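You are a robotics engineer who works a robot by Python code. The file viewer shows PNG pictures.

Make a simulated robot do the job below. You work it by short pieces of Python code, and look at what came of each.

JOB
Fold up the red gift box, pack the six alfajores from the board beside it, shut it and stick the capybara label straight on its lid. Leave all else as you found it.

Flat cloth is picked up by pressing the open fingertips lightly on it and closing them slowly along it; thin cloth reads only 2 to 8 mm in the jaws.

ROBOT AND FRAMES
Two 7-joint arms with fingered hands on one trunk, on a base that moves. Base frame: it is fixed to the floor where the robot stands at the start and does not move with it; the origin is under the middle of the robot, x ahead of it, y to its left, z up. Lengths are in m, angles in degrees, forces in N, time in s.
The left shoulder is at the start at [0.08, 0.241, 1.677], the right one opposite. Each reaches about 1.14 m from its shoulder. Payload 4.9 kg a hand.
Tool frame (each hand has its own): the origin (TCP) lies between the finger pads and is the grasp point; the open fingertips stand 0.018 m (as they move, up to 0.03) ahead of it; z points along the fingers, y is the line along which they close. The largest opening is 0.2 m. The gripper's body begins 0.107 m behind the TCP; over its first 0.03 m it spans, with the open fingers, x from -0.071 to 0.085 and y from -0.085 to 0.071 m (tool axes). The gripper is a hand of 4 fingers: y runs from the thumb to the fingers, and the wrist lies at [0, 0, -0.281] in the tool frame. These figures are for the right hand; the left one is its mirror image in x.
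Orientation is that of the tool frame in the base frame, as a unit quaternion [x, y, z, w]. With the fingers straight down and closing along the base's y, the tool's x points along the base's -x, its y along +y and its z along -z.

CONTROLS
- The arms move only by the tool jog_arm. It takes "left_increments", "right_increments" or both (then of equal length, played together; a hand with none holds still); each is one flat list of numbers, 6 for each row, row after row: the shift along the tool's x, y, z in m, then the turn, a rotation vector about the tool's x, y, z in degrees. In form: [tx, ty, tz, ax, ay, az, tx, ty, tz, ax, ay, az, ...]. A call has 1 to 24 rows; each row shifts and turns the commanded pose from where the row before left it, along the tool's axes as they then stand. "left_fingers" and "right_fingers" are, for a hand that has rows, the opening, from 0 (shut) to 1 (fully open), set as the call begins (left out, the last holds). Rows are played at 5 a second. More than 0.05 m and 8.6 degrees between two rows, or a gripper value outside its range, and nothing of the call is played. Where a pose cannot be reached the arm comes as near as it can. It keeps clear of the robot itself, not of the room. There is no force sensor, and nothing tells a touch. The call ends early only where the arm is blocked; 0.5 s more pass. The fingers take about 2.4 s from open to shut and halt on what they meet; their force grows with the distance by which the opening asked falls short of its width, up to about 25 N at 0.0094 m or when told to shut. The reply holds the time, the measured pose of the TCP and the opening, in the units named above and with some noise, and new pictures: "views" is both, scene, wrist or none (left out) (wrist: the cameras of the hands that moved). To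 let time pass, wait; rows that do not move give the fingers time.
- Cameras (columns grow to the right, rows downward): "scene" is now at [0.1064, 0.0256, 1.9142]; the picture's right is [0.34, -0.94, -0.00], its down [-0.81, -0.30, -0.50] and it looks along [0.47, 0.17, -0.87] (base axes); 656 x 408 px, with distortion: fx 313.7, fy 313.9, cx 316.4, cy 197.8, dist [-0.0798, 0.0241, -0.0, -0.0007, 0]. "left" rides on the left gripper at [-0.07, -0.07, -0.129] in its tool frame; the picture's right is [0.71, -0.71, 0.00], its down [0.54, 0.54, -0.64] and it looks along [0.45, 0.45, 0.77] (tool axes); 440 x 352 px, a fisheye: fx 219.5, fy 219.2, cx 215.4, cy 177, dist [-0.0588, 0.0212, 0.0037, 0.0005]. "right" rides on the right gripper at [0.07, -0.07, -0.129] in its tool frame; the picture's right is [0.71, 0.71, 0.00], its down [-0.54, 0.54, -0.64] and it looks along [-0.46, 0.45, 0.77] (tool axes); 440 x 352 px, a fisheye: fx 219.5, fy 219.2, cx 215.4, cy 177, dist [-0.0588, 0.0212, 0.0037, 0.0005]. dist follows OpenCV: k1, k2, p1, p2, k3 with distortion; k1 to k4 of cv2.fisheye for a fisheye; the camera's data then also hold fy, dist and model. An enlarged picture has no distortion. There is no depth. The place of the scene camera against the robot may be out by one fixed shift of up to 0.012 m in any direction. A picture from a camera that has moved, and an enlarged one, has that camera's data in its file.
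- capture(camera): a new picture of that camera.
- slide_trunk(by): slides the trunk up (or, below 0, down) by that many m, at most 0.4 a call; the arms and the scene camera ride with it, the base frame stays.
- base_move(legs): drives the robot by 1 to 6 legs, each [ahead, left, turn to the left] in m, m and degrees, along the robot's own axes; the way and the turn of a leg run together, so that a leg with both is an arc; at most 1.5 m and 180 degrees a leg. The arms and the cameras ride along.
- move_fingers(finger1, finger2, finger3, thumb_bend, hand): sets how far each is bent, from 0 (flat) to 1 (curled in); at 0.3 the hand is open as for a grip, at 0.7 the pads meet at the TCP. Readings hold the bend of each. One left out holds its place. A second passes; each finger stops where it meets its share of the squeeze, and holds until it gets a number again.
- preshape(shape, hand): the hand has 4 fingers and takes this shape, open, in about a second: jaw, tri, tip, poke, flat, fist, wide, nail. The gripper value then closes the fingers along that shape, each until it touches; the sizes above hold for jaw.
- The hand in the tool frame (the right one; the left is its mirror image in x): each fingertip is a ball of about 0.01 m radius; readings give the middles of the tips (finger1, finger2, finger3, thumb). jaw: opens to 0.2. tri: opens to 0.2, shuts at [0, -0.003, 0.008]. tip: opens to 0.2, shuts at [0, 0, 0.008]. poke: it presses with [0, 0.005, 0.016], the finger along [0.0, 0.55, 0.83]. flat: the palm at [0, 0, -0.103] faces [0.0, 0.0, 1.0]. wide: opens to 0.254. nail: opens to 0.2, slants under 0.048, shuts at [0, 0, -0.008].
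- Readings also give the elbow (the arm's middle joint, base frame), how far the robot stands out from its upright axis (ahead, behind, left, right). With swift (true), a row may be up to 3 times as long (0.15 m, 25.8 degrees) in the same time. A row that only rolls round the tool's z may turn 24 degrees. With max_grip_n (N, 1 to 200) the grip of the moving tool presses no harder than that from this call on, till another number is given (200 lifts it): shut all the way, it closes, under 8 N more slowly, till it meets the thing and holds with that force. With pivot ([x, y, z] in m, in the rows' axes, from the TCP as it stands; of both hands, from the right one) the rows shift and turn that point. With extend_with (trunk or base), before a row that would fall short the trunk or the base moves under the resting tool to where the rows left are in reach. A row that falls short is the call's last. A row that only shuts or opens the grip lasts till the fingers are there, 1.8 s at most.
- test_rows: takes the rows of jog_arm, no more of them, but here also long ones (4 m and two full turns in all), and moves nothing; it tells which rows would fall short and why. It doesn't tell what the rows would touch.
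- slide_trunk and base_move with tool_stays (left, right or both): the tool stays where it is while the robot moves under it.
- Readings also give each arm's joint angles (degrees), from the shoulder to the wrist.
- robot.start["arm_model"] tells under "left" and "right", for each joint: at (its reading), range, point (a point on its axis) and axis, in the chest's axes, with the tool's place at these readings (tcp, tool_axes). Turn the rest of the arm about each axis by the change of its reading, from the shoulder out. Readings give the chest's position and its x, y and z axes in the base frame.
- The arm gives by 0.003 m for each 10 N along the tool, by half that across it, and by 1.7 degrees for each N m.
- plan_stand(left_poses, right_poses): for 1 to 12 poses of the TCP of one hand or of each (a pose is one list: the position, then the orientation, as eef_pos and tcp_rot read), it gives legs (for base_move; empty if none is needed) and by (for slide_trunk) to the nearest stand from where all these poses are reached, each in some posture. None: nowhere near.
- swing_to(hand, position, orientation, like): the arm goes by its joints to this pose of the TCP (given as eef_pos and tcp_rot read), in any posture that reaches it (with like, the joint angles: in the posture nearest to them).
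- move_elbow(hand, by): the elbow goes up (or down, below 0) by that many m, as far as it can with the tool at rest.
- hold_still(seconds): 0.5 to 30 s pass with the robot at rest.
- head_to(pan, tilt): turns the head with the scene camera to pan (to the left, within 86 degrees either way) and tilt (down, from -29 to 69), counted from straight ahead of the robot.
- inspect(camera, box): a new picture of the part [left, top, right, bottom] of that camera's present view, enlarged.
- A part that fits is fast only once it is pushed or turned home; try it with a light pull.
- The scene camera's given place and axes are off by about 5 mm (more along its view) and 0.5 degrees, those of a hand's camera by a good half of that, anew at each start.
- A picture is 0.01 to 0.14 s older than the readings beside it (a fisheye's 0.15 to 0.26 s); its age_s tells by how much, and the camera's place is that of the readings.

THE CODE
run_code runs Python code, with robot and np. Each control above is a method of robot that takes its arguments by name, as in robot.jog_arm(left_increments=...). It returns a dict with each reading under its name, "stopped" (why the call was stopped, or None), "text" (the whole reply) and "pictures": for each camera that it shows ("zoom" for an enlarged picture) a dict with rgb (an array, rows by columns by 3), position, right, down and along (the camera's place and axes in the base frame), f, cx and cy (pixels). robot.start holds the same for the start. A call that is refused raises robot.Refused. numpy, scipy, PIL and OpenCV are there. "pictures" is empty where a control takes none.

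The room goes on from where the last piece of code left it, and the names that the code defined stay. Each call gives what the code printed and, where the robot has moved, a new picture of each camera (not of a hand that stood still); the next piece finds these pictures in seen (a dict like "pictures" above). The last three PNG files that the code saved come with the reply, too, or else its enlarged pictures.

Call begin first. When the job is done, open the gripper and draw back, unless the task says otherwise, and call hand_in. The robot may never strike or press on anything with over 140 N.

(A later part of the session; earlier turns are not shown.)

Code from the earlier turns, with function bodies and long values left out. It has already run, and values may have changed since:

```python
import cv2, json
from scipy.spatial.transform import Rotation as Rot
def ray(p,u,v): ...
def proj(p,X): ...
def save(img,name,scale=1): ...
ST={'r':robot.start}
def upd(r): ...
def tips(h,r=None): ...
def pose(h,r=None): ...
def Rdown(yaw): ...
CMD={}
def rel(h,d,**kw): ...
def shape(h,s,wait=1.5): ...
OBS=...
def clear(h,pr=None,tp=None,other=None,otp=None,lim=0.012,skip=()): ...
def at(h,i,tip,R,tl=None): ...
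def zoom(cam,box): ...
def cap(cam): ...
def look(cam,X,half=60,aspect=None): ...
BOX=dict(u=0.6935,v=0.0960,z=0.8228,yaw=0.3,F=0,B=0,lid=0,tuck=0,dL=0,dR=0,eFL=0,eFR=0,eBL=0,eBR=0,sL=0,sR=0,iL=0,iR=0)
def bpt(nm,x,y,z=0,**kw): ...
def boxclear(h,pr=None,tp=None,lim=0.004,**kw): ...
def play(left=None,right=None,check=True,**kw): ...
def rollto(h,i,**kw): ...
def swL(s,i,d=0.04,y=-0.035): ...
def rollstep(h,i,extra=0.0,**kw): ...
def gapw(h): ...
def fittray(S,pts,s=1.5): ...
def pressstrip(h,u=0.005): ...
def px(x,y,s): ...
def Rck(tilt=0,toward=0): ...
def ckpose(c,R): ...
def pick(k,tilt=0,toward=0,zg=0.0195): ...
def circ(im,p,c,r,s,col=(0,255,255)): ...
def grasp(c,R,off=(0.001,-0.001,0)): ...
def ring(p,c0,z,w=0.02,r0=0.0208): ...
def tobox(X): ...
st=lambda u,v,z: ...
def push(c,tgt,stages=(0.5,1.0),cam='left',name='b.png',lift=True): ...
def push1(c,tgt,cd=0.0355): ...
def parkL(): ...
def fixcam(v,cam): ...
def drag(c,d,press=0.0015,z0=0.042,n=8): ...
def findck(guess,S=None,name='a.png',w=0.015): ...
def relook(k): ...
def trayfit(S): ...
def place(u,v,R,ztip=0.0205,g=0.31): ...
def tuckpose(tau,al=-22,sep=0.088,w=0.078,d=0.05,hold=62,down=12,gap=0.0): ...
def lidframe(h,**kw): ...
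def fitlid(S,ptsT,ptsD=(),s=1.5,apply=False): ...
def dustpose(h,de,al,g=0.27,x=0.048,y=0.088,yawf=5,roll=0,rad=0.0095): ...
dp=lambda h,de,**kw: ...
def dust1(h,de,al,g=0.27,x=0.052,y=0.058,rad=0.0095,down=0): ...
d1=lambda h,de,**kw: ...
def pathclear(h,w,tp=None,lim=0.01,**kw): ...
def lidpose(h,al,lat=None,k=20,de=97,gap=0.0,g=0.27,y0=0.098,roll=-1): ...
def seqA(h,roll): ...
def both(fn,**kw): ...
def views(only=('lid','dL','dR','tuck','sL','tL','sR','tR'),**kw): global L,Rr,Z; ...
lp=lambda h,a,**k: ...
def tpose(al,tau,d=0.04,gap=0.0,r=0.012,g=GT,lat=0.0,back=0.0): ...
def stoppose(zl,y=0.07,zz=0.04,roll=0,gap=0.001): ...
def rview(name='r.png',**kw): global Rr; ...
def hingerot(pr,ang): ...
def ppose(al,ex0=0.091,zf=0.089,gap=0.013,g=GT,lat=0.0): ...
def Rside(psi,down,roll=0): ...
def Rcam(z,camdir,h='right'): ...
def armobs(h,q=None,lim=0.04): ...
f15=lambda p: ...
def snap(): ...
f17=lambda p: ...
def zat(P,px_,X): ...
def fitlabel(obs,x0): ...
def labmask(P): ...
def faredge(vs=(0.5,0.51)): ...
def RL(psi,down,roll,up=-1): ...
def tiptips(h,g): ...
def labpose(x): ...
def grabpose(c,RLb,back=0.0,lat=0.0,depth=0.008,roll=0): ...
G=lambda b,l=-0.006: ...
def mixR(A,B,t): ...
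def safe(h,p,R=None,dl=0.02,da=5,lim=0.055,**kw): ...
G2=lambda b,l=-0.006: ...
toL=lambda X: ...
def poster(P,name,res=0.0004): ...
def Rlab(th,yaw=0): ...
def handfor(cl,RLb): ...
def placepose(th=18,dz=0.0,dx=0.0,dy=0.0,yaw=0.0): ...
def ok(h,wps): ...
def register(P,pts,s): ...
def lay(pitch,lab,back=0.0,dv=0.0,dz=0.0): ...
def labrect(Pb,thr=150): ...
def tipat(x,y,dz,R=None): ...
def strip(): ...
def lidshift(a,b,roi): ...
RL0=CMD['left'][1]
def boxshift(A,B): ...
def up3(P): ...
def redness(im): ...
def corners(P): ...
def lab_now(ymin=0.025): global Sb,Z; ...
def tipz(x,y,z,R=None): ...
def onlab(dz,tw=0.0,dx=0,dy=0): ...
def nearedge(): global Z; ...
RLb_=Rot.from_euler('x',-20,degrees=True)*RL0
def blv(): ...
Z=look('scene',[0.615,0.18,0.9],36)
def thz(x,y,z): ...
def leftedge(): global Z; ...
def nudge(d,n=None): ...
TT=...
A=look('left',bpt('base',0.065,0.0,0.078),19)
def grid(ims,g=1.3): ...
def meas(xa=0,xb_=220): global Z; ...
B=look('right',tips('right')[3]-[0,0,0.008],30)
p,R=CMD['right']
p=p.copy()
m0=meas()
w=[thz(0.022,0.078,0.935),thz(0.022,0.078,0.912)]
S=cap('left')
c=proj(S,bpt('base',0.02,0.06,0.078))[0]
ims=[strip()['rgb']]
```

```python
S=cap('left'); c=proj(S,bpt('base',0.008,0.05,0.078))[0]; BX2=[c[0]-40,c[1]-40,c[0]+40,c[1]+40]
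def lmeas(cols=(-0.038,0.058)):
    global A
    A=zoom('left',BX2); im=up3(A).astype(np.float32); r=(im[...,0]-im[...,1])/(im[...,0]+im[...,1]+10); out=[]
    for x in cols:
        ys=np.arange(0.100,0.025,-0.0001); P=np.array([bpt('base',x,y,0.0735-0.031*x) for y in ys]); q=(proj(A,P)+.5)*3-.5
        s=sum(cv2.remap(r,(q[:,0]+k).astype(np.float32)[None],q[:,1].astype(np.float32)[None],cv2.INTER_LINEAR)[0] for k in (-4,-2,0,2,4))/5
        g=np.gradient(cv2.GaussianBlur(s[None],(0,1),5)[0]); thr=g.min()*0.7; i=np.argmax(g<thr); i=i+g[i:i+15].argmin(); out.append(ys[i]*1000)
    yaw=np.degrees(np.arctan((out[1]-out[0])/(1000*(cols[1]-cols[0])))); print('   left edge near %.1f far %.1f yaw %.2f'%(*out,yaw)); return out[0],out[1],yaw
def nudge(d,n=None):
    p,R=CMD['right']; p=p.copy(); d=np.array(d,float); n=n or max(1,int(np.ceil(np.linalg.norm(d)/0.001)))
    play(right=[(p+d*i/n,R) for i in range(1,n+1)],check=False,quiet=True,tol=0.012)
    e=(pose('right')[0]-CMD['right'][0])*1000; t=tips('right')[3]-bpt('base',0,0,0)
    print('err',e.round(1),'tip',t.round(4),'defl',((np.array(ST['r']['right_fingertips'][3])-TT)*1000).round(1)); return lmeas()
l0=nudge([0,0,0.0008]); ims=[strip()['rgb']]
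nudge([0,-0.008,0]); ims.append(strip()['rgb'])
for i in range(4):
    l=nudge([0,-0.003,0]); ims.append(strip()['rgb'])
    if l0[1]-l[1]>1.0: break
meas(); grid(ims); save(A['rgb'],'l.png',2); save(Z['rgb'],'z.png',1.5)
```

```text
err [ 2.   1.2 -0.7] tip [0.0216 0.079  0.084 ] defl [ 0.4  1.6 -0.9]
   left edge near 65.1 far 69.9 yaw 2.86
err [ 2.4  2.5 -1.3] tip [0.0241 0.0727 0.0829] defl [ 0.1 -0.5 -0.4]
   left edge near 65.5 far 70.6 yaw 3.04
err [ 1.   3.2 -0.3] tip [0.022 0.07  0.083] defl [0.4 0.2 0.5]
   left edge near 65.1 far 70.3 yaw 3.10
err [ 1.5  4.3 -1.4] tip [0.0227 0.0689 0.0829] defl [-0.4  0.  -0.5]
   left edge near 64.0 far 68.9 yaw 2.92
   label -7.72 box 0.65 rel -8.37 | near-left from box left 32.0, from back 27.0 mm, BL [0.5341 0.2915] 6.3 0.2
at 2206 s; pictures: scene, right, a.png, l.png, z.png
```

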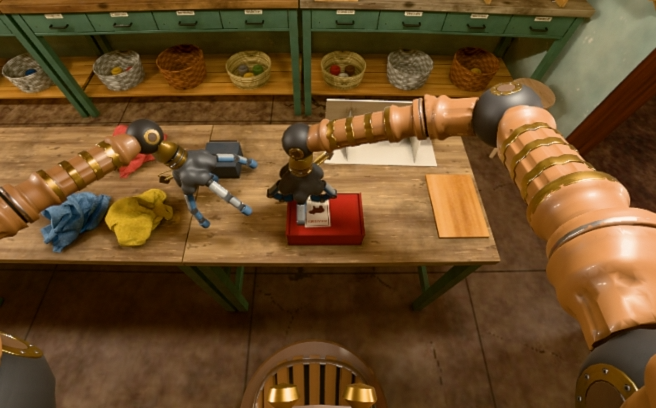

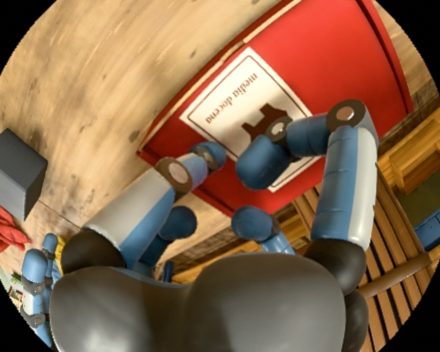

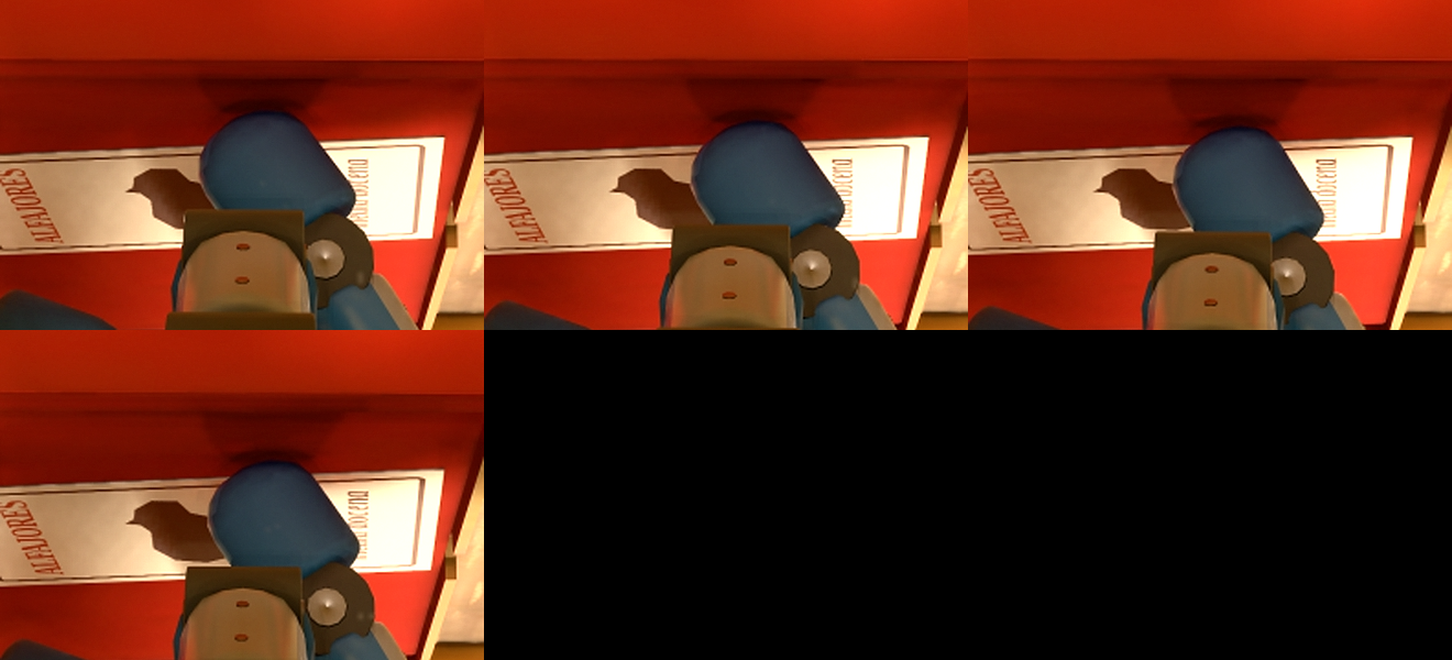

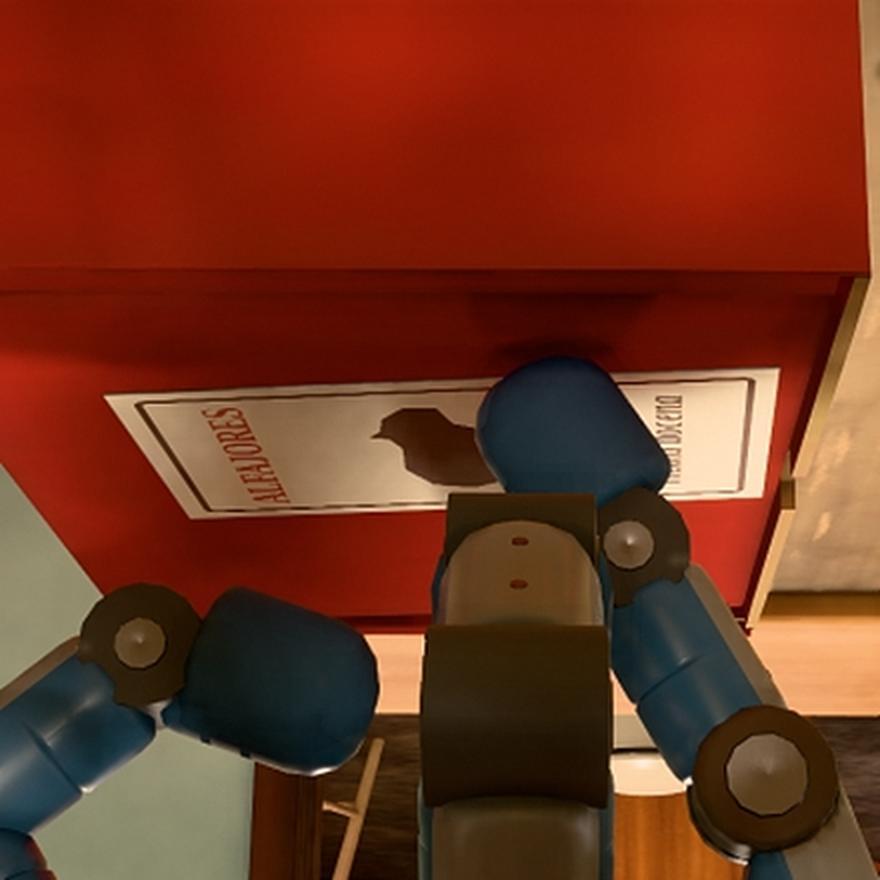

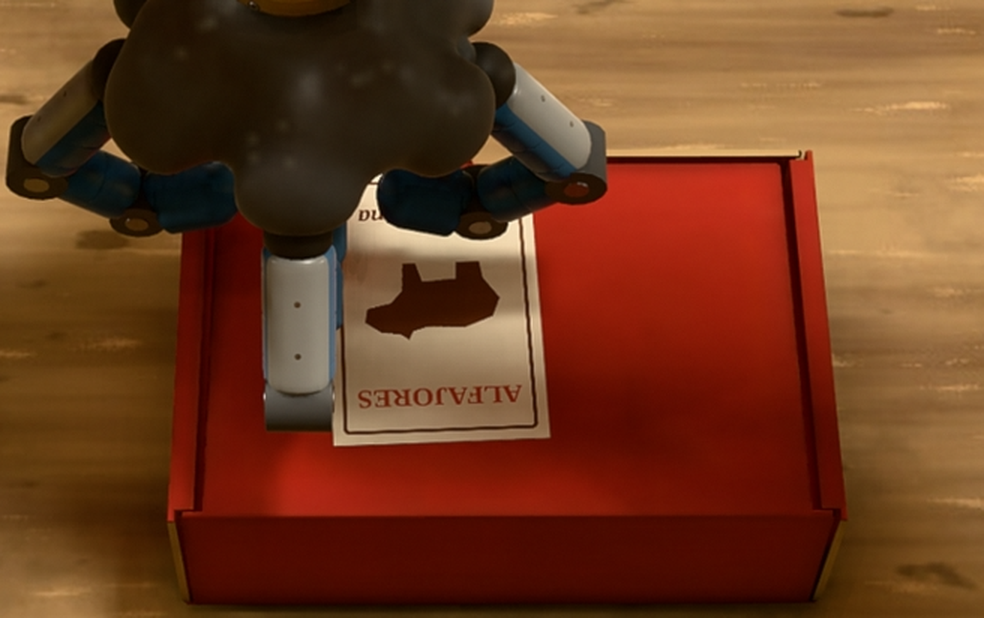

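```python
def lmeas(cols=(-0.038,0.058)):
    global A
    A=zoom('left',BX2); im=up3(A).astype(np.float32); r=(im[...,0]-im[...,1])/(im[...,0]+im[...,1]+10); out=[]
    def samp(sig,P):
        q=(proj(A,P)+.5)*3-.5
        return sum(cv2.remap(sig,(q[:,0]+k).astype(np.float32)[None],q[:,1].astype(np.float32)[None],cv2.INTER_LINEAR)[0] for k in (-4,-2,0,2,4))/5
    for x in cols:
        ys=np.arange(0.100,0.025,-0.0001); s=samp(r,np.array([bpt('base',x,y,0.0735-0.031*x) for y in ys]))
        g=np.gradient(cv2.GaussianBlur(s[None],(0,1),5)[0]); thr=g.min()*0.7; i=np.argmax(g<thr); i=i+g[i:i+15].argmin(); out.append(ys[i]*1000)
    bb=[]
    for x in (-0.038,0.066):
        ys=np.arange(0.135,0.110,-0.0001); s=samp(np.ascontiguousarray(im[...,0]),np.array([bpt('base',x,y,0.075) for y in ys])); g=np.abs(np.gradient(cv2.GaussianBlur(s[None],(0,1),5)[0])); bb.append(ys[g.argmax()]*1000)
    yaw=np.degrees(np.arctan((out[1]-out[0])/(1000*(cols[1]-cols[0])))); print('   label edge %.1f %.1f yaw %.2f | box edge %.1f %.1f | gaps %.1f %.1f'%(*out,yaw,*bb,bb[0]-out[0],bb[1]-out[1])); return bb[0]-out[0],bb[1]-out[1],yaw
l0=nudge([0,0,0.0006]); ims=[strip()['rgb']]
for i in range(5):
    l=nudge([0,-0.002,0]); ims.append(strip()['rgb'])
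    if l[1]-l0[1]>1.5 and l[0]-l0[0]>0.7: break
grid(ims); save(A['rgb'],'l.png',2); Z=look('scene',[0.615,0.18,0.9],36); save(Z['rgb'],'z.png',1.5)
```

```text
err [ 2.   2.9 -1.4] tip [0.0222 0.0669 0.0836] defl [ 0.2  1.1 -0.6]
   label edge 62.4 67.0 yaw 2.74 | box edge 118.0 117.8 | gaps 55.6 50.8
err [ 2.8  4.5 -1.1] tip [0.0229 0.0666 0.0839] defl [ 0.2  1.1 -0.6]
   label edge 62.1 66.9 yaw 2.86 | box edge 117.9 117.3 | gaps 55.8 50.4
err [ 3.1  2.9 -1.3] tip [0.0233 0.063  0.0837] defl [ 0.2  1.1 -0.6]
   label edge 60.3 64.3 yaw 2.39 | box edge 116.2 114.7 | gaps 55.9 50.4
err [ 2.1  2.3 -1.2] tip [0.0222 0.0603 0.0838] defl [ 0.2  1.1 -0.6]
   label edge 57.9 61.3 yaw 2.03 | box edge 113.5 112.0 | gaps 55.6 50.7
err [ 1.8  2.5 -1.1] tip [0.022  0.0585 0.0839] defl [ 0.2  1.1 -0.6]
   label edge 56.0 59.2 yaw 1.91 | box edge 111.2 112.3 | gaps 55.2 53.1
err [ 2.4  1.6 -1. ] tip [0.0226 0.0556 0.084 ] defl [ 0.2  1.1 -0.6]
   label edge 54.4 57.2 yaw 1.67 | box edge 110.7 121.2 | gaps 56.3 64.0
at 2209 s; pictures: scene, right, a.png, l.png, z.png
```

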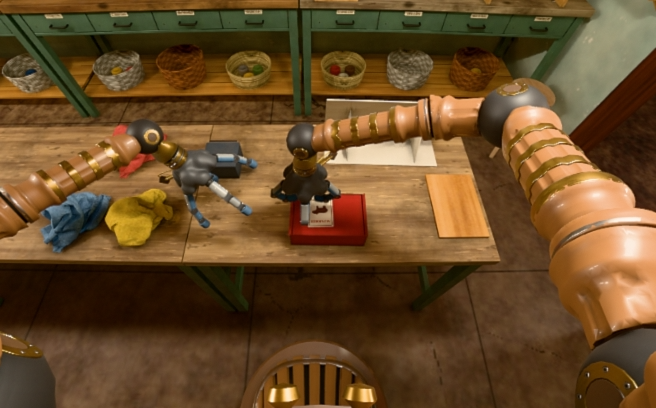

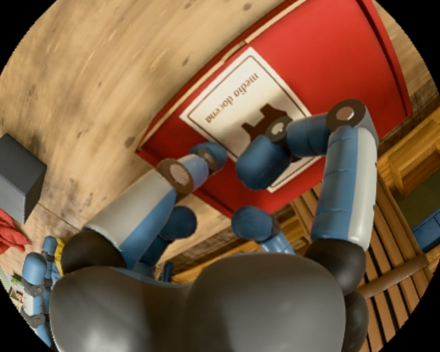

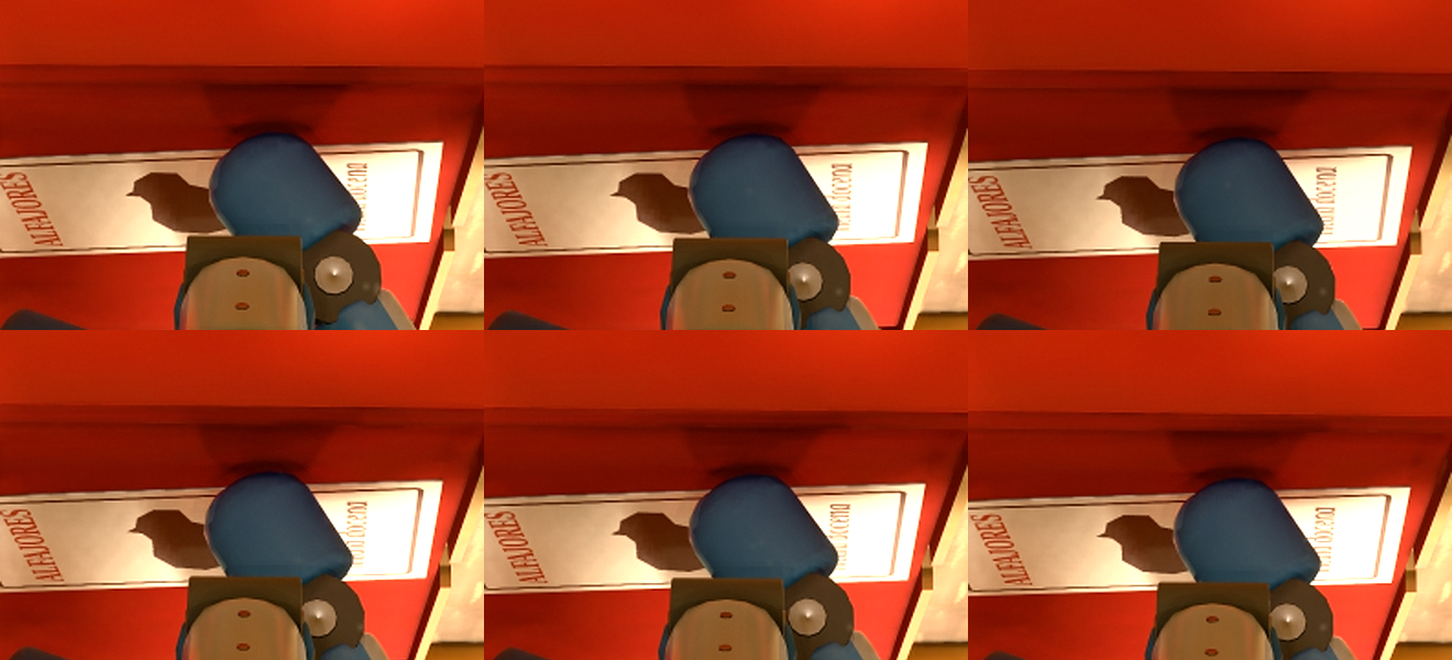

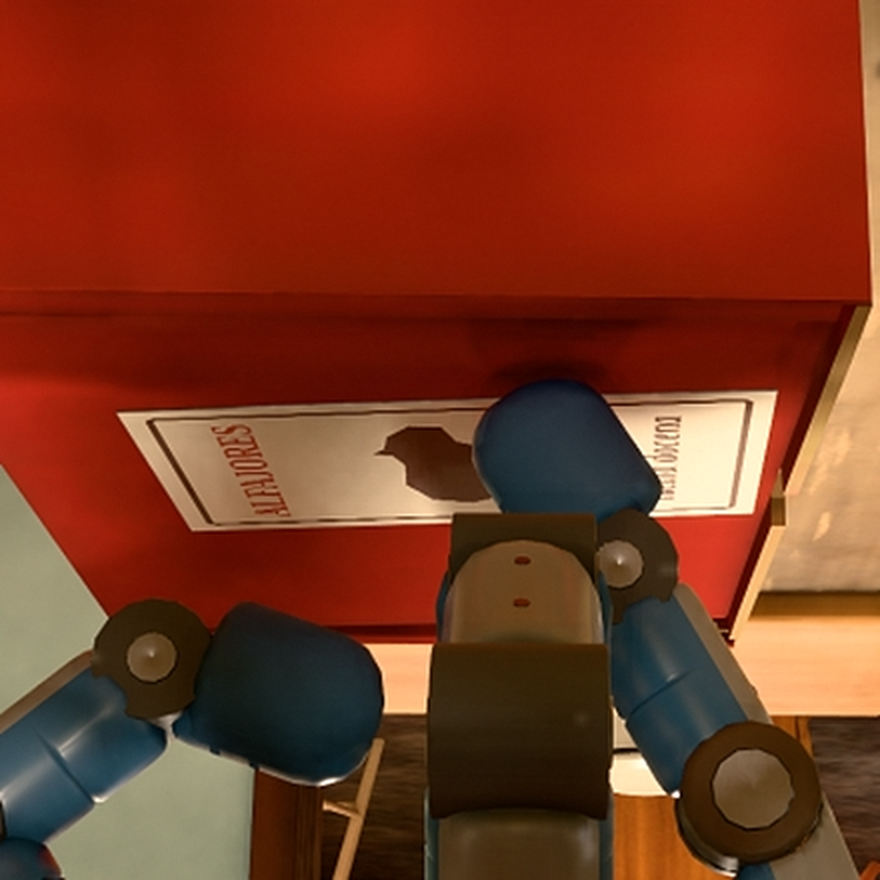

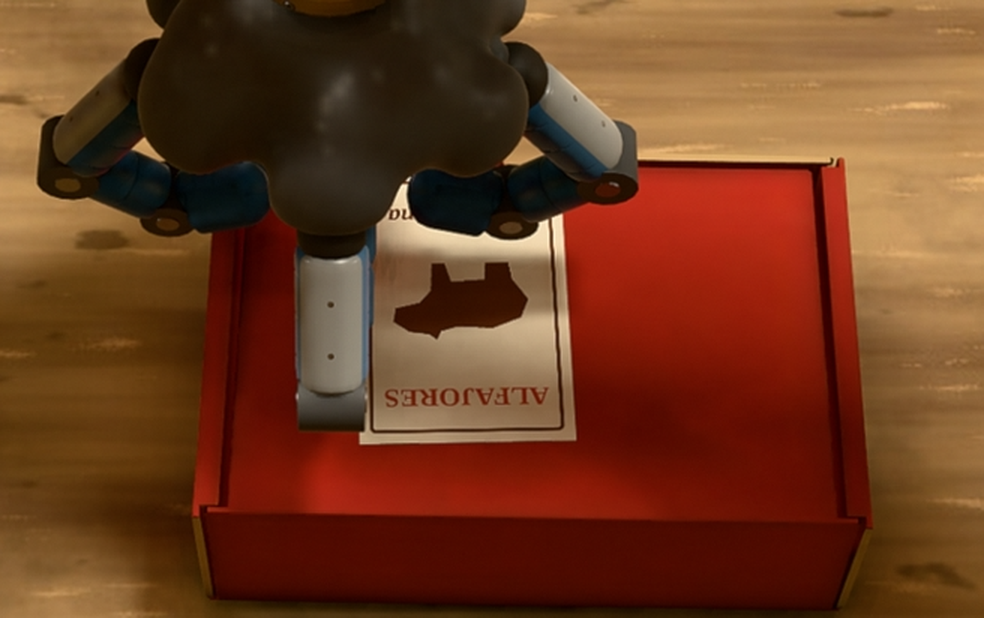

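```python
p,R=CMD['right']; p=p.copy()
play(right=[(p+[0,0.002,0.003],R),(p+[0,0.003,0.01],R),(p+[0,0.0,0.07],R)],check=False,quiet=True,tol=0.012)
safe('right',(0.62,-0.03,1.02),Rdown(150))
lab_now(); m=meas()
Mx=np.diag([1,-1,1]); Dx=np.diag([-1,1,1])
def mir(R): return Rot.from_matrix(Mx@R.as_matrix()@Dx)
RR0=mir(RL0); RRb=mir(RLb_)
print(ok('right',[((0.62,-0.05,0.98),RR0),((0.63,0.0,0.91),RRb),((0.63,0.03,0.872),RRb)]))
Lp=mir(Rdown(95)); print(Lp.as_matrix().round(2))
print(ok('left',[((0.62,0.40,1.02),RL0),((0.62,0.30,1.02),Lp),((0.63,0.24,0.91),Lp)]))
save(Z['rgb'],'z.png',1.5)
```

```text
right err [ 0.0015  0.0012 -0.0014] q [50.0, 86.2, -115.5, 111.7, 75.9, -67.7, -84.7] elbow [ 0.419 -0.358  1.466] {}
label yaw 2.5 farL [66.  64.5] nearL [-45.8  59.5] len 111.9 centre [11.8 24.1] | box front mid [0.6813 0.1645] yaw -0.62 ['FL', 'FR', 'BL']
   label 1.68 box -0.63 rel 2.31 | near-left from box left 56.3, from back 27.9 mm, BL [0.5361 0.2828] 0.2 0.3
True
[[ 1.   -0.09  0.  ]
 [-0.09 -1.   -0.  ]
 [ 0.    0.   -1.  ]]
True
at 2223 s; pictures: scene, right, z.png
```

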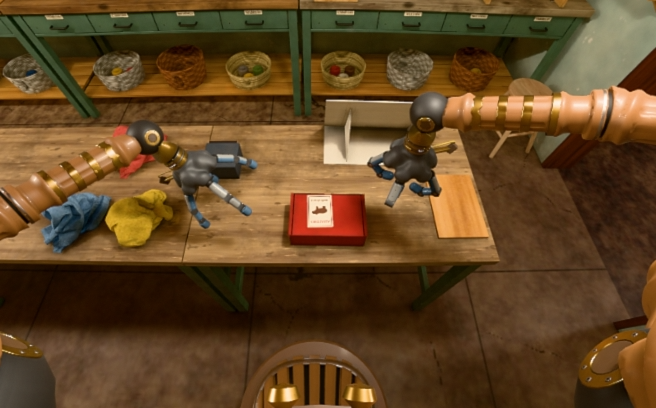

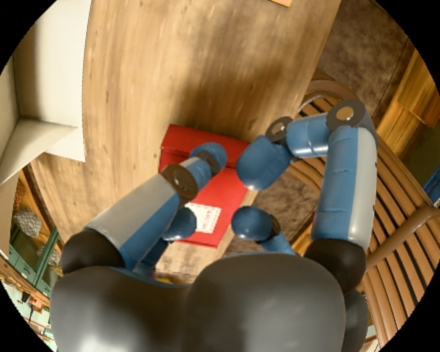

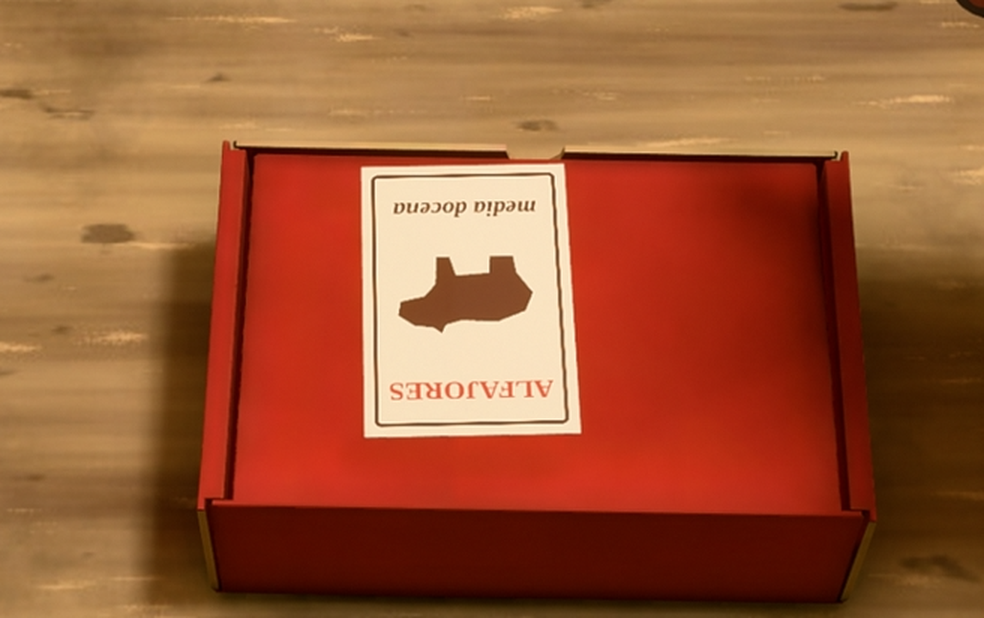

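```python
BOX['u']=0.6084; BOX['v']=0.1642; BOX['yaw']=-0.85; OBS['box']=([0.532,0.045,0.8],[0.686,0.283,0.888])
shape('right','jaw',wait=1.0); play(right=[(CMD['right'][0],None)],rf=0.0,grip=25); 
shape('left','poke',wait=4.0)
print(ST['r']['right_fingertips'],ST['r']['left_fingertips'])
safe('right',(0.62,-0.05,0.98),RR0); safe('right',(0.63,-0.01,0.91),RRb)
for v in (0.02,0.024,0.028):
    pr=(np.array([0.632,v,0.872]),RRb); print(v,boxclear('right',pr,lim=0.004),clear('right',pr,skip=('box',)))
```

```text
right at [ 0.6229 -0.0281  1.019 ] err [ 0.0029  0.0019 -0.001 ] 0.3 deg
[[0.0074, 0.0005, 0.0084], [0.0001, 0.0123, 0.0106], [-0.0081, 0.0012, 0.0088], [0.0003, -0.0109, 0.01]] [[-0.035, 0.0005, -0.0387], [0.0, 0.034, -0.0388], [0.0344, 0.0002, -0.0374], [0.0004, -0.0002, 0.0083]]
right err [ 0.0013  0.0019 -0.0031] q [68.4, 72.1, -112.4, 102.3, 93.9, -55.5, -106.1] elbow [ 0.296 -0.418  1.359] {}
right err [ 0.0016  0.0018 -0.0017] q [69.6, 55.4, -108.4, 84.4, 109.2, -58.5, -133.3] elbow [ 0.269 -0.366  1.243] {}
0.02 {} {}
0.024 {'eFR:f2T': 0.002, 'sR:f2': 0.003, 'sR:f2T': 0.0, 'sR:f3T': 0.003} {}
0.028 {'eFR:f2': 0.002, 'eFR:f2T': -0.002, 'eFR:f3T': 0.001, 'sR:f2': -0.001, 'sR:f3': 0.003, 'sR:f2T': -0.004, 'sR:f3T': -0.001, 'tR:f2': 0.002, 'iR:f2T': 0.002} {}
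at 2245 s; pictures: scene, right, left
```

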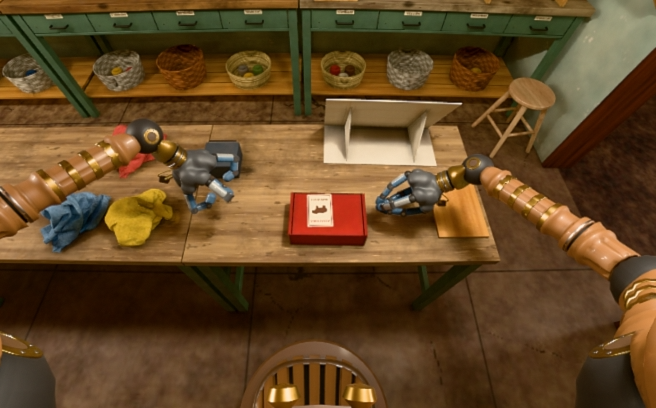

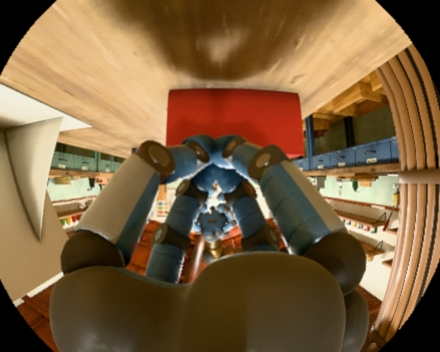

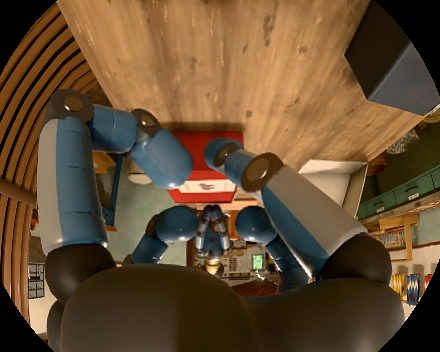

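```python
play(right=[((0.630,0.008,0.875),RRb),((0.630,0.018,0.874),RRb)],check=False)
b0=blv()
for i in range(8):
    rel('right',[0,0.0012,0],check=False,quiet=True); b=blv(); print(pose('right')[0].round(4),((b-b0)*1000).round(1))
    if (b-b0)[1]>0.0005: break
print(armobs('right',lim=0.1))
TTl=np.array(ST['r']['left_fingertips'][3]); Lp=mir(Rdown(90))
def thl(x,y,z):
    q=bpt('base',x,y,0); return at('left',3,[q[0],q[1],z],Lp,tl=TTl)
w=[(np.array([0.62,0.42,1.02]),RL0),thl(0.024,0.10,0.99),thl(0.024,0.078,0.915)]
for x in w: print(clear('left',x,skip=('box',),lim=0.03))
if ok('left',w):
    safe('left',*w[0]); safe('left',*w[1]); play(left=w[2:],check=False)
m0=meas(); save(Z['rgb'],'z.png',1.5)
A=look('left',tips('left')[3]-[0,0.005,0.01],45); save(A['rgb'],'l.png',2)
```

```text
right at [0.6312 0.0221 0.8732] err [ 0.0012  0.0041 -0.0008] 0.2 deg
[0.6326 0.0219 0.8724] [-0.  -0.1]
[0.6321 0.0231 0.8724] [ 0. -0.]
[0.6326 0.0231 0.8717] [-0.1  0.5]
[0.6335 0.0237 0.8713] [-0.2  1.2]
{}
{}
{}
{}
left err [0.0003 0.0011 0.0002] q [69.1, 67.9, -105.1, 107.4, 88.2, -63.8, -98.9] elbow [0.288 0.811 1.332] {}
left err [ 0.0002  0.0004 -0.0005] q [34.7, 68.4, -101.8, 103.5, 66.1, -84.3, -17.7] elbow [0.468 0.641 1.339] {}
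left at [0.631  0.2419 0.9231] err [-0.0021  0.0003 -0.0002] 0.4 deg
   label 1.97 box -0.38 rel 2.36 | near-left from box left 56.4, from back 27.9 mm, BL [0.5357 0.2843] 0.3 0.4
at 2262 s; pictures: scene, right, left, z.png, l.png
```

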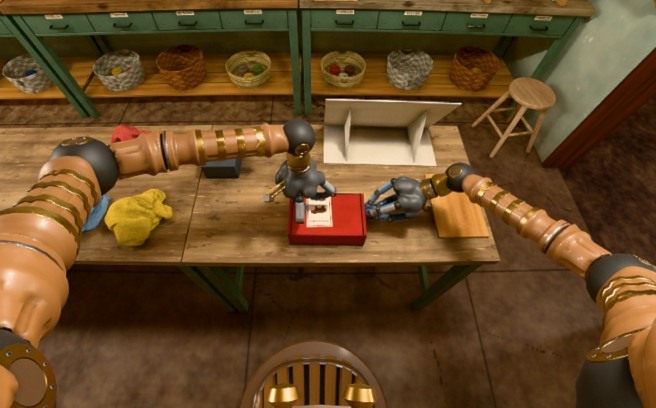

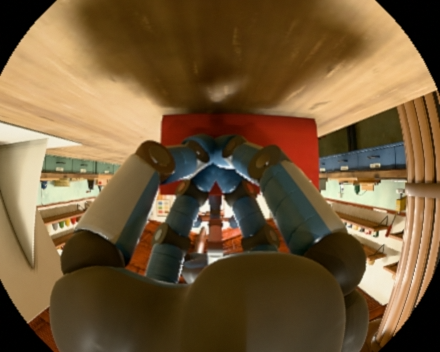

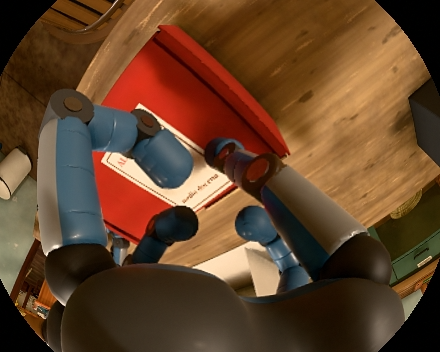

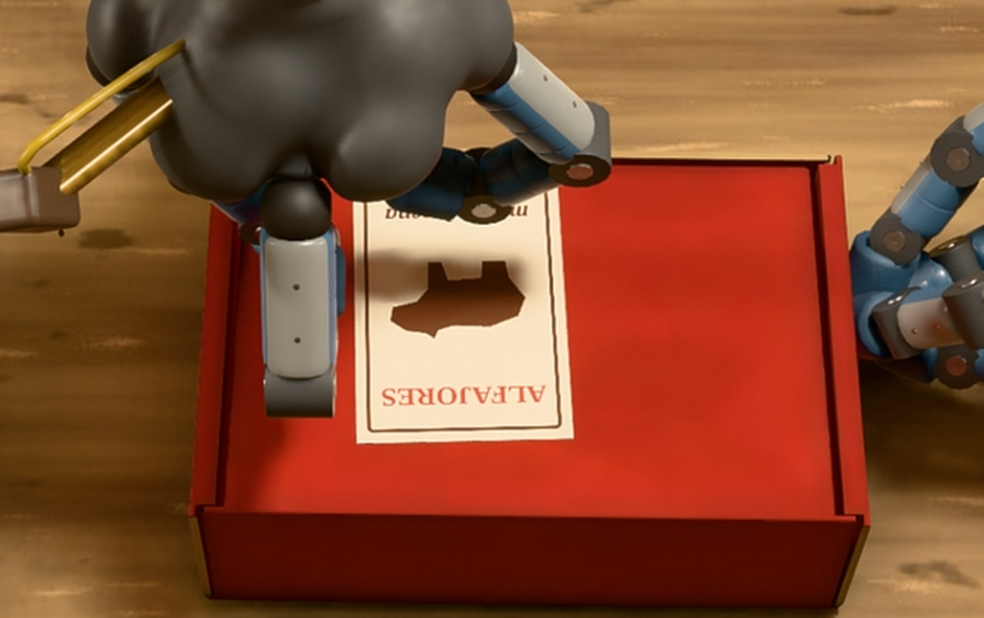

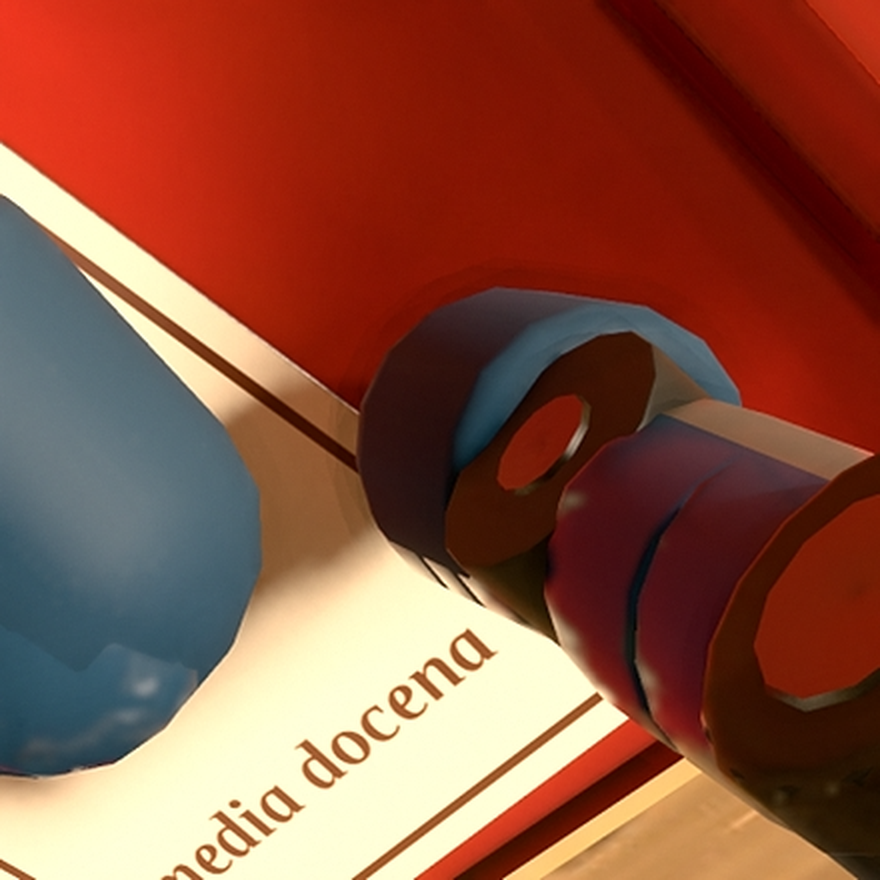

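```python
BOX['v']=0.1655; BOX['yaw']=-0.6
def measR():
    global Z
    Z=look('scene',[0.615,0.18,0.9],36); im=up3(Z).astype(np.float32); r=(im[...,0]-im[...,1])/(im[...,0]+im[...,1]+10)
    c=corners(Z)['BL']; yb=int(c[1]*2); x0=int(c[0]*2)
    def onl(a,b,z=0.896):
        o,d=ray(Z,(a+.5)/3-.5,(b+.5)/3-.5); return (o+(z-o[2])/d[2]*d)[:2]
    def sub(g):
        i=int(np.clip(g.argmax(),1,len(g)-2)); return i+0.5*(g[i-1]-g[i+1])/(g[i-1]-2*g[i]+g[i+1]+1e-9)
    ys=np.arange(yb-480,yb-175,10); xs=np.array([x0+660+sub(np.gradient(cv2.GaussianBlur(r[y-3:y+4,x0+660:x0+950].mean(0)[None],(0,1),2)[0])) for y in ys])
    pf=np.polyfit(ys,xs,1); k=np.abs(xs-np.polyval(pf,ys))<2.5
    A,B=onl(np.polyval(pf,ys[0]),ys[0],0.8945),onl(np.polyval(pf,ys[-1]),ys[-1]); la=np.degrees(np.arctan2(*(A-B)[::-1]))
    xs2=np.arange(x0+500,x0+1200,14); y2=np.array([yb-25+sub(-np.gradient(cv2.GaussianBlur(im[yb-25:yb+40,x-4:x+5,0].mean(1)[None],(0,1),2)[0])) for x in xs2]); p2=np.polyfit(xs2,y2,1)
    A2,B2=onl(xs2[0],np.polyval(p2,xs2[0])),onl(xs2[-1],np.polyval(p2,xs2[-1])); ba=np.degrees(np.arctan2(*(A2-B2)[::-1]))-90
    BLw=onl(c[0]*2,c[1]*2); print('   label %.2f box %.2f rel %.2f | near-right from box left %.1f  BL %s'%(la,ba,la-ba,(BLw[1]-B[1])*1000,BLw.round(4)),np.std(xs-np.polyval(pf,ys)).round(1)); return la-ba,(BLw[1]-B[1])*1000
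def nudgeL(d,n=None):
    p,R=CMD['left']; p=p.copy(); d=np.array(d,float); n=n or max(1,int(np.ceil(np.linalg.norm(d)/0.001)))
    play(left=[(p+d*i/n,R) for i in range(1,n+1)],check=False,quiet=True,tol=0.012)
    e=(pose('left')[0]-CMD['left'][0])*1000; t=tips('left')[3]-bpt('base',0,0,0)
    print('err',e.round(1),'tip',t.round(4),'defl',((np.array(ST['r']['left_fingertips'][3])-TTl)*1000).round(1),'R',((pose('right')[0]-CMD['right'][0])*1000).round(1)); return measR(),e
m0=measR()
for z in (0.908,0.906,0.9045,0.9033,0.902):
    play(left=[thl(0.025,0.074,z)],check=False,quiet=True,tol=0.012); e=(pose('left')[0]-CMD['left'][0])*1000
    print(z,'err',e.round(1),'tip',(tips('left')[3]-bpt('base',0,0,0)).round(4),'defl',((np.array(ST['r']['left_fingertips'][3])-TTl)*1000).round(1))
    if e[2]>1.5: break
for i in range(11):
    m,e=nudgeL([0,-0.002,0])
    if m[1]-m0[1]>1.5: break
save(Z['rgb'],'z.png',1.5); A=look('left',tips('left')[3]-[0,0.005,0.01],45); save(A['rgb'],'l.png',2)
```

```text
label 2.00 box -0.47 rel 2.46 | near-right from box left 133.0  BL [0.5357 0.2843] 0.2
0.908 err [-1.3  1.7  0.8] tip [0.0245 0.0754 0.0878] defl [0. 0. 0.]
0.906 err [-0.9  0.1  1.1] tip [0.0248 0.0739 0.0861] defl [0. 0. 0.]
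0.9045 err [-1.2  0.6  0.3] tip [0.0245 0.0743 0.0838] defl [0. 0. 0.]
0.9033 err [-0.5 -0.6  1.3] tip [0.0252 0.0731 0.0836] defl [0. 0. 0.]
0.902 err [-0.5 -0.3  2.3] tip [0.0253 0.0734 0.0833] defl [0. 0. 0.]
err [0.6 1.5 3.3] tip [0.0263 0.0733 0.0843] defl [0. 0. 0.] R [ 1.6  0.4 -3.7]
   label 2.00 box -0.45 rel 2.46 | near-right from box left 133.0  BL [0.5356 0.2841] 0.2
err [-0.9  0.7  3.1] tip [0.0249 0.0705 0.0841] defl [0. 0. 0.] R [ 1.7  0.4 -3.8]
   label 2.00 box -0.46 rel 2.45 | near-right from box left 132.9  BL [0.5352 0.2839] 0.2
err [-0.5  1.3 -0.2] tip [0.025  0.0665 0.082 ] defl [-0.3  2.6 -1.2] R [ 1.6  0.2 -3.8]
   label 2.01 box -0.46 rel 2.47 | near-right from box left 133.1  BL [0.5355 0.2842] 0.2
err [0.9 1.5 2.1] tip [0.0267 0.0656 0.0838] defl [ 0.1  1.6 -0.7] R [ 1.4  0.1 -3.6]
   label 2.03 box -0.46 rel 2.49 | near-right from box left 133.0  BL [0.5352 0.2841] 0.3
err [-0.2  1.4  2.3] tip [0.0248 0.0658 0.0839] defl [-0.7 -0.6 -0.6] R [ 1.6  0.4 -3.7]
   label 2.04 box -0.46 rel 2.50 | near-right from box left 133.1  BL [0.5354 0.2842] 0.3
err [-1.2  2.2  3.1] tip [0.0249 0.0662 0.0832] defl [ 0.3 -2.2  0.9] R [ 1.6  0.4 -3.7]
   label 2.05 box -0.47 rel 2.51 | near-right from box left 132.9  BL [0.5353 0.2841] 0.3
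err [-0.4  2.4  2.2] tip [0.0249 0.0618 0.0825] defl [-0.4  0.3  0.7] R [ 1.4  0.2 -3.6]
   label 2.02 box -0.46 rel 2.48 | near-right from box left 133.0  BL [0.5354 0.284 ] 0.3
err [-0.4  0.2  0.6] tip [0.0251 0.0576 0.0829] defl [-0.3  0.4 -1.3] R [ 1.8  0.  -3.9]
   label 1.99 box -0.48 rel 2.47 | near-right from box left 132.9  BL [0.5354 0.2839] 0.3
err [0.5 2.5 2.4] tip [0.0251 0.0567 0.0838] defl [-1.2  1.5 -0.4] R [ 1.5  0.2 -3.6]
   label 1.99 box -0.48 rel 2.48 | near-right from box left 132.9  BL [0.5353 0.2839] 0.3
err [0.2 2.3 1.7] tip [0.0259 0.0557 0.0835] defl [-0.1  0.4 -0.8] R [ 1.7  0.3 -3.8]
   label 2.01 box -0.49 rel 2.51 | near-right from box left 133.0  BL [0.5354 0.284 ] 0.3
err [0.1 0.1 3.5] tip [0.0254 0.0523 0.0851] defl [-0.4 -0.4 -0.6] R [ 1.6  0.3 -3.7]
   label 1.96 box -0.49 rel 2.44 | near-right from box left 132.9  BL [0.5355 0.2838] 0.3
at 2273 s; pictures: scene, left, z.png, l.png
```

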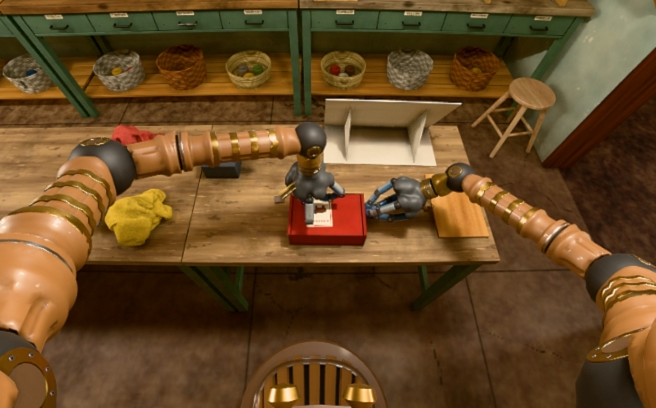

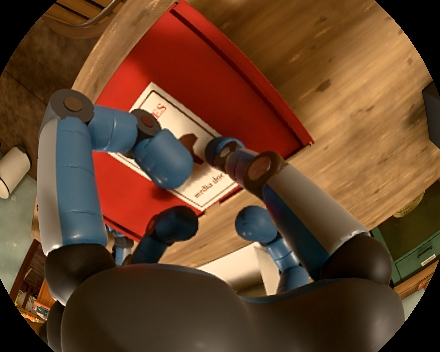

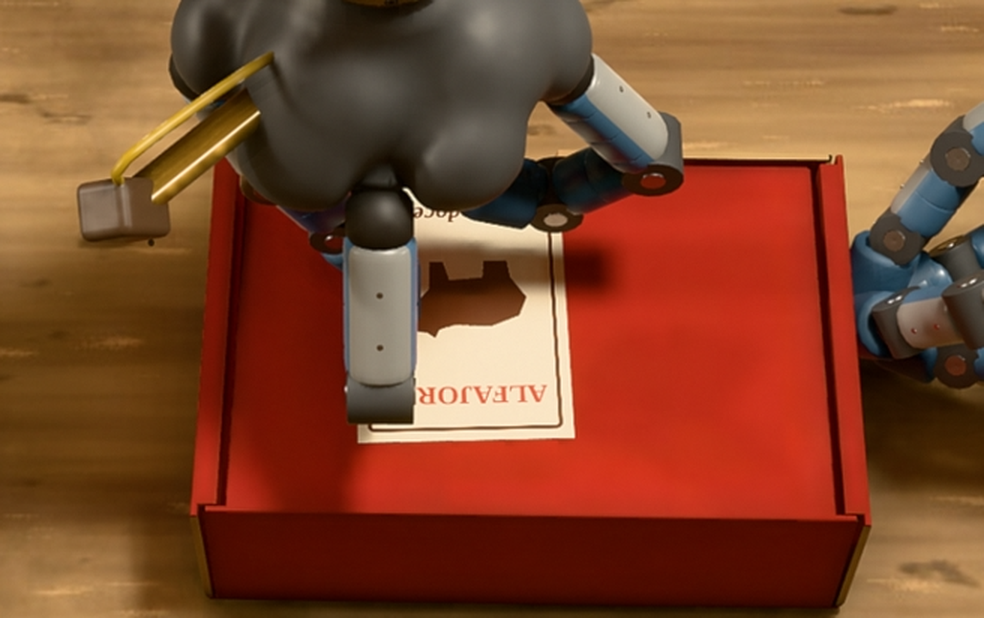

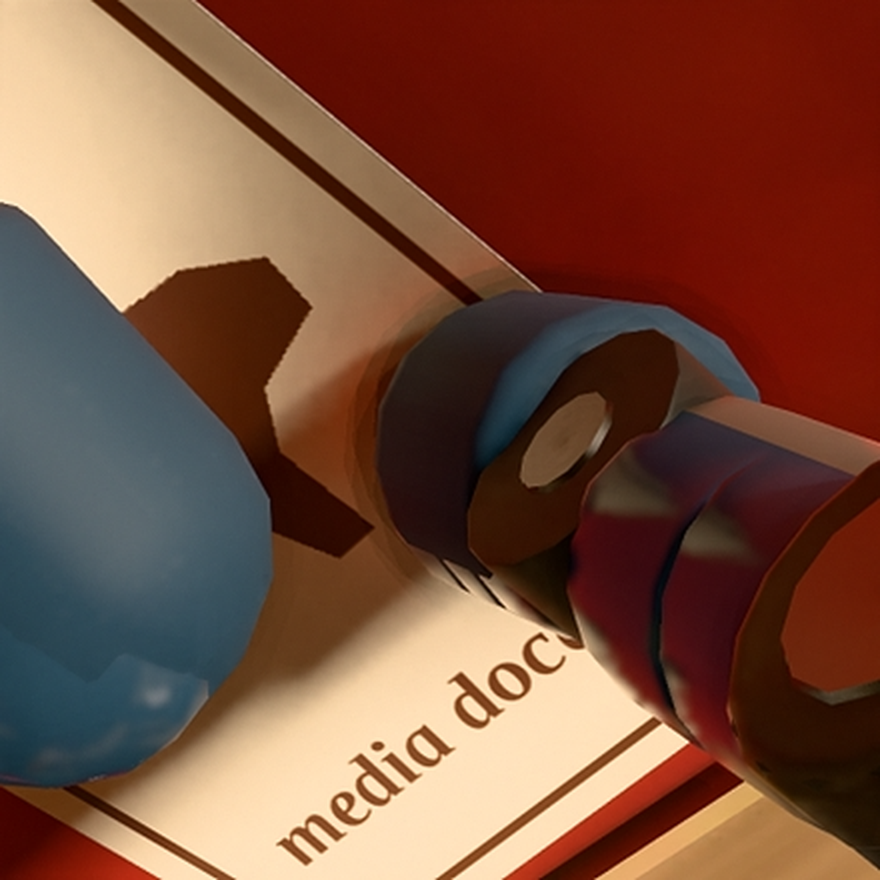

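```python
p,R=CMD['left']; p=p.copy()
play(left=[(p+[0,0.001,0.003],R),(p+[0,0.001,0.012],R)],check=False,quiet=True)
play(right=[((0.630,0.005,0.876),RRb),((0.63,-0.03,0.92),RRb)],check=False,quiet=True)
for x,y in ((0.012,0.024),(0.052,0.046),(-0.03,0.043),(-0.028,0.0),(0.053,0.004)):
    z=0.821+0.0735-0.031*x+0.011
    play(left=[thl(x,y,z+0.010),thl(x,y,z+0.003),thl(x,y,z),thl(x,y,z-0.0022)],check=False,quiet=True,tol=0.012); upd(robot.hold_still(seconds=0.7))
    print((x,y),((pose('left')[0]-CMD['left'][0])*1000).round(1))
    play(left=[thl(x,y,z+0.002),thl(x,y,z+0.010)],check=False,quiet=True)
safe('left',*thl(0.02,0.06,0.99)); safe('left',(0.60,0.42,1.03),RL0)
lab_now(); meas(); save(Z['rgb'],'z.png',1.5)
```

```text
(0.012, 0.024) [-1.3  0.1  2. ]
(0.052, 0.046) [-1.2  0.1  1.5]
(-0.03, 0.043) [ 0.8 -0.   1.1]
(-0.028, 0.0) [-0.1  1.3  1.4]
(0.053, 0.004) [1.  0.8 1.9]
left err [-0.0001  0.0015  0.0018] q [30.2, 67.8, -100.2, 102.3, 66.0, -85.3, -14.9] elbow [0.481 0.613 1.335] {}
left err [-0.0008  0.0021  0.0028] q [71.2, 69.4, -106.1, 111.4, 88.1, -63.1, -97.1] elbow [0.278 0.821 1.343] {}
label yaw 2.5 farL [66.2 64.5] nearL [-45.7  59.8] len 112.0 centre [11.8 24.2] | box front mid [0.6813 0.1659] yaw -0.53 ['FL', 'FR', 'BL']
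   label 1.99 box -0.44 rel 2.43 | near-left from box left 56.3, from back 27.9 mm, BL [0.5356 0.2838] 0.3 0.2
at 2303 s; pictures: scene, right, left, z.png
```

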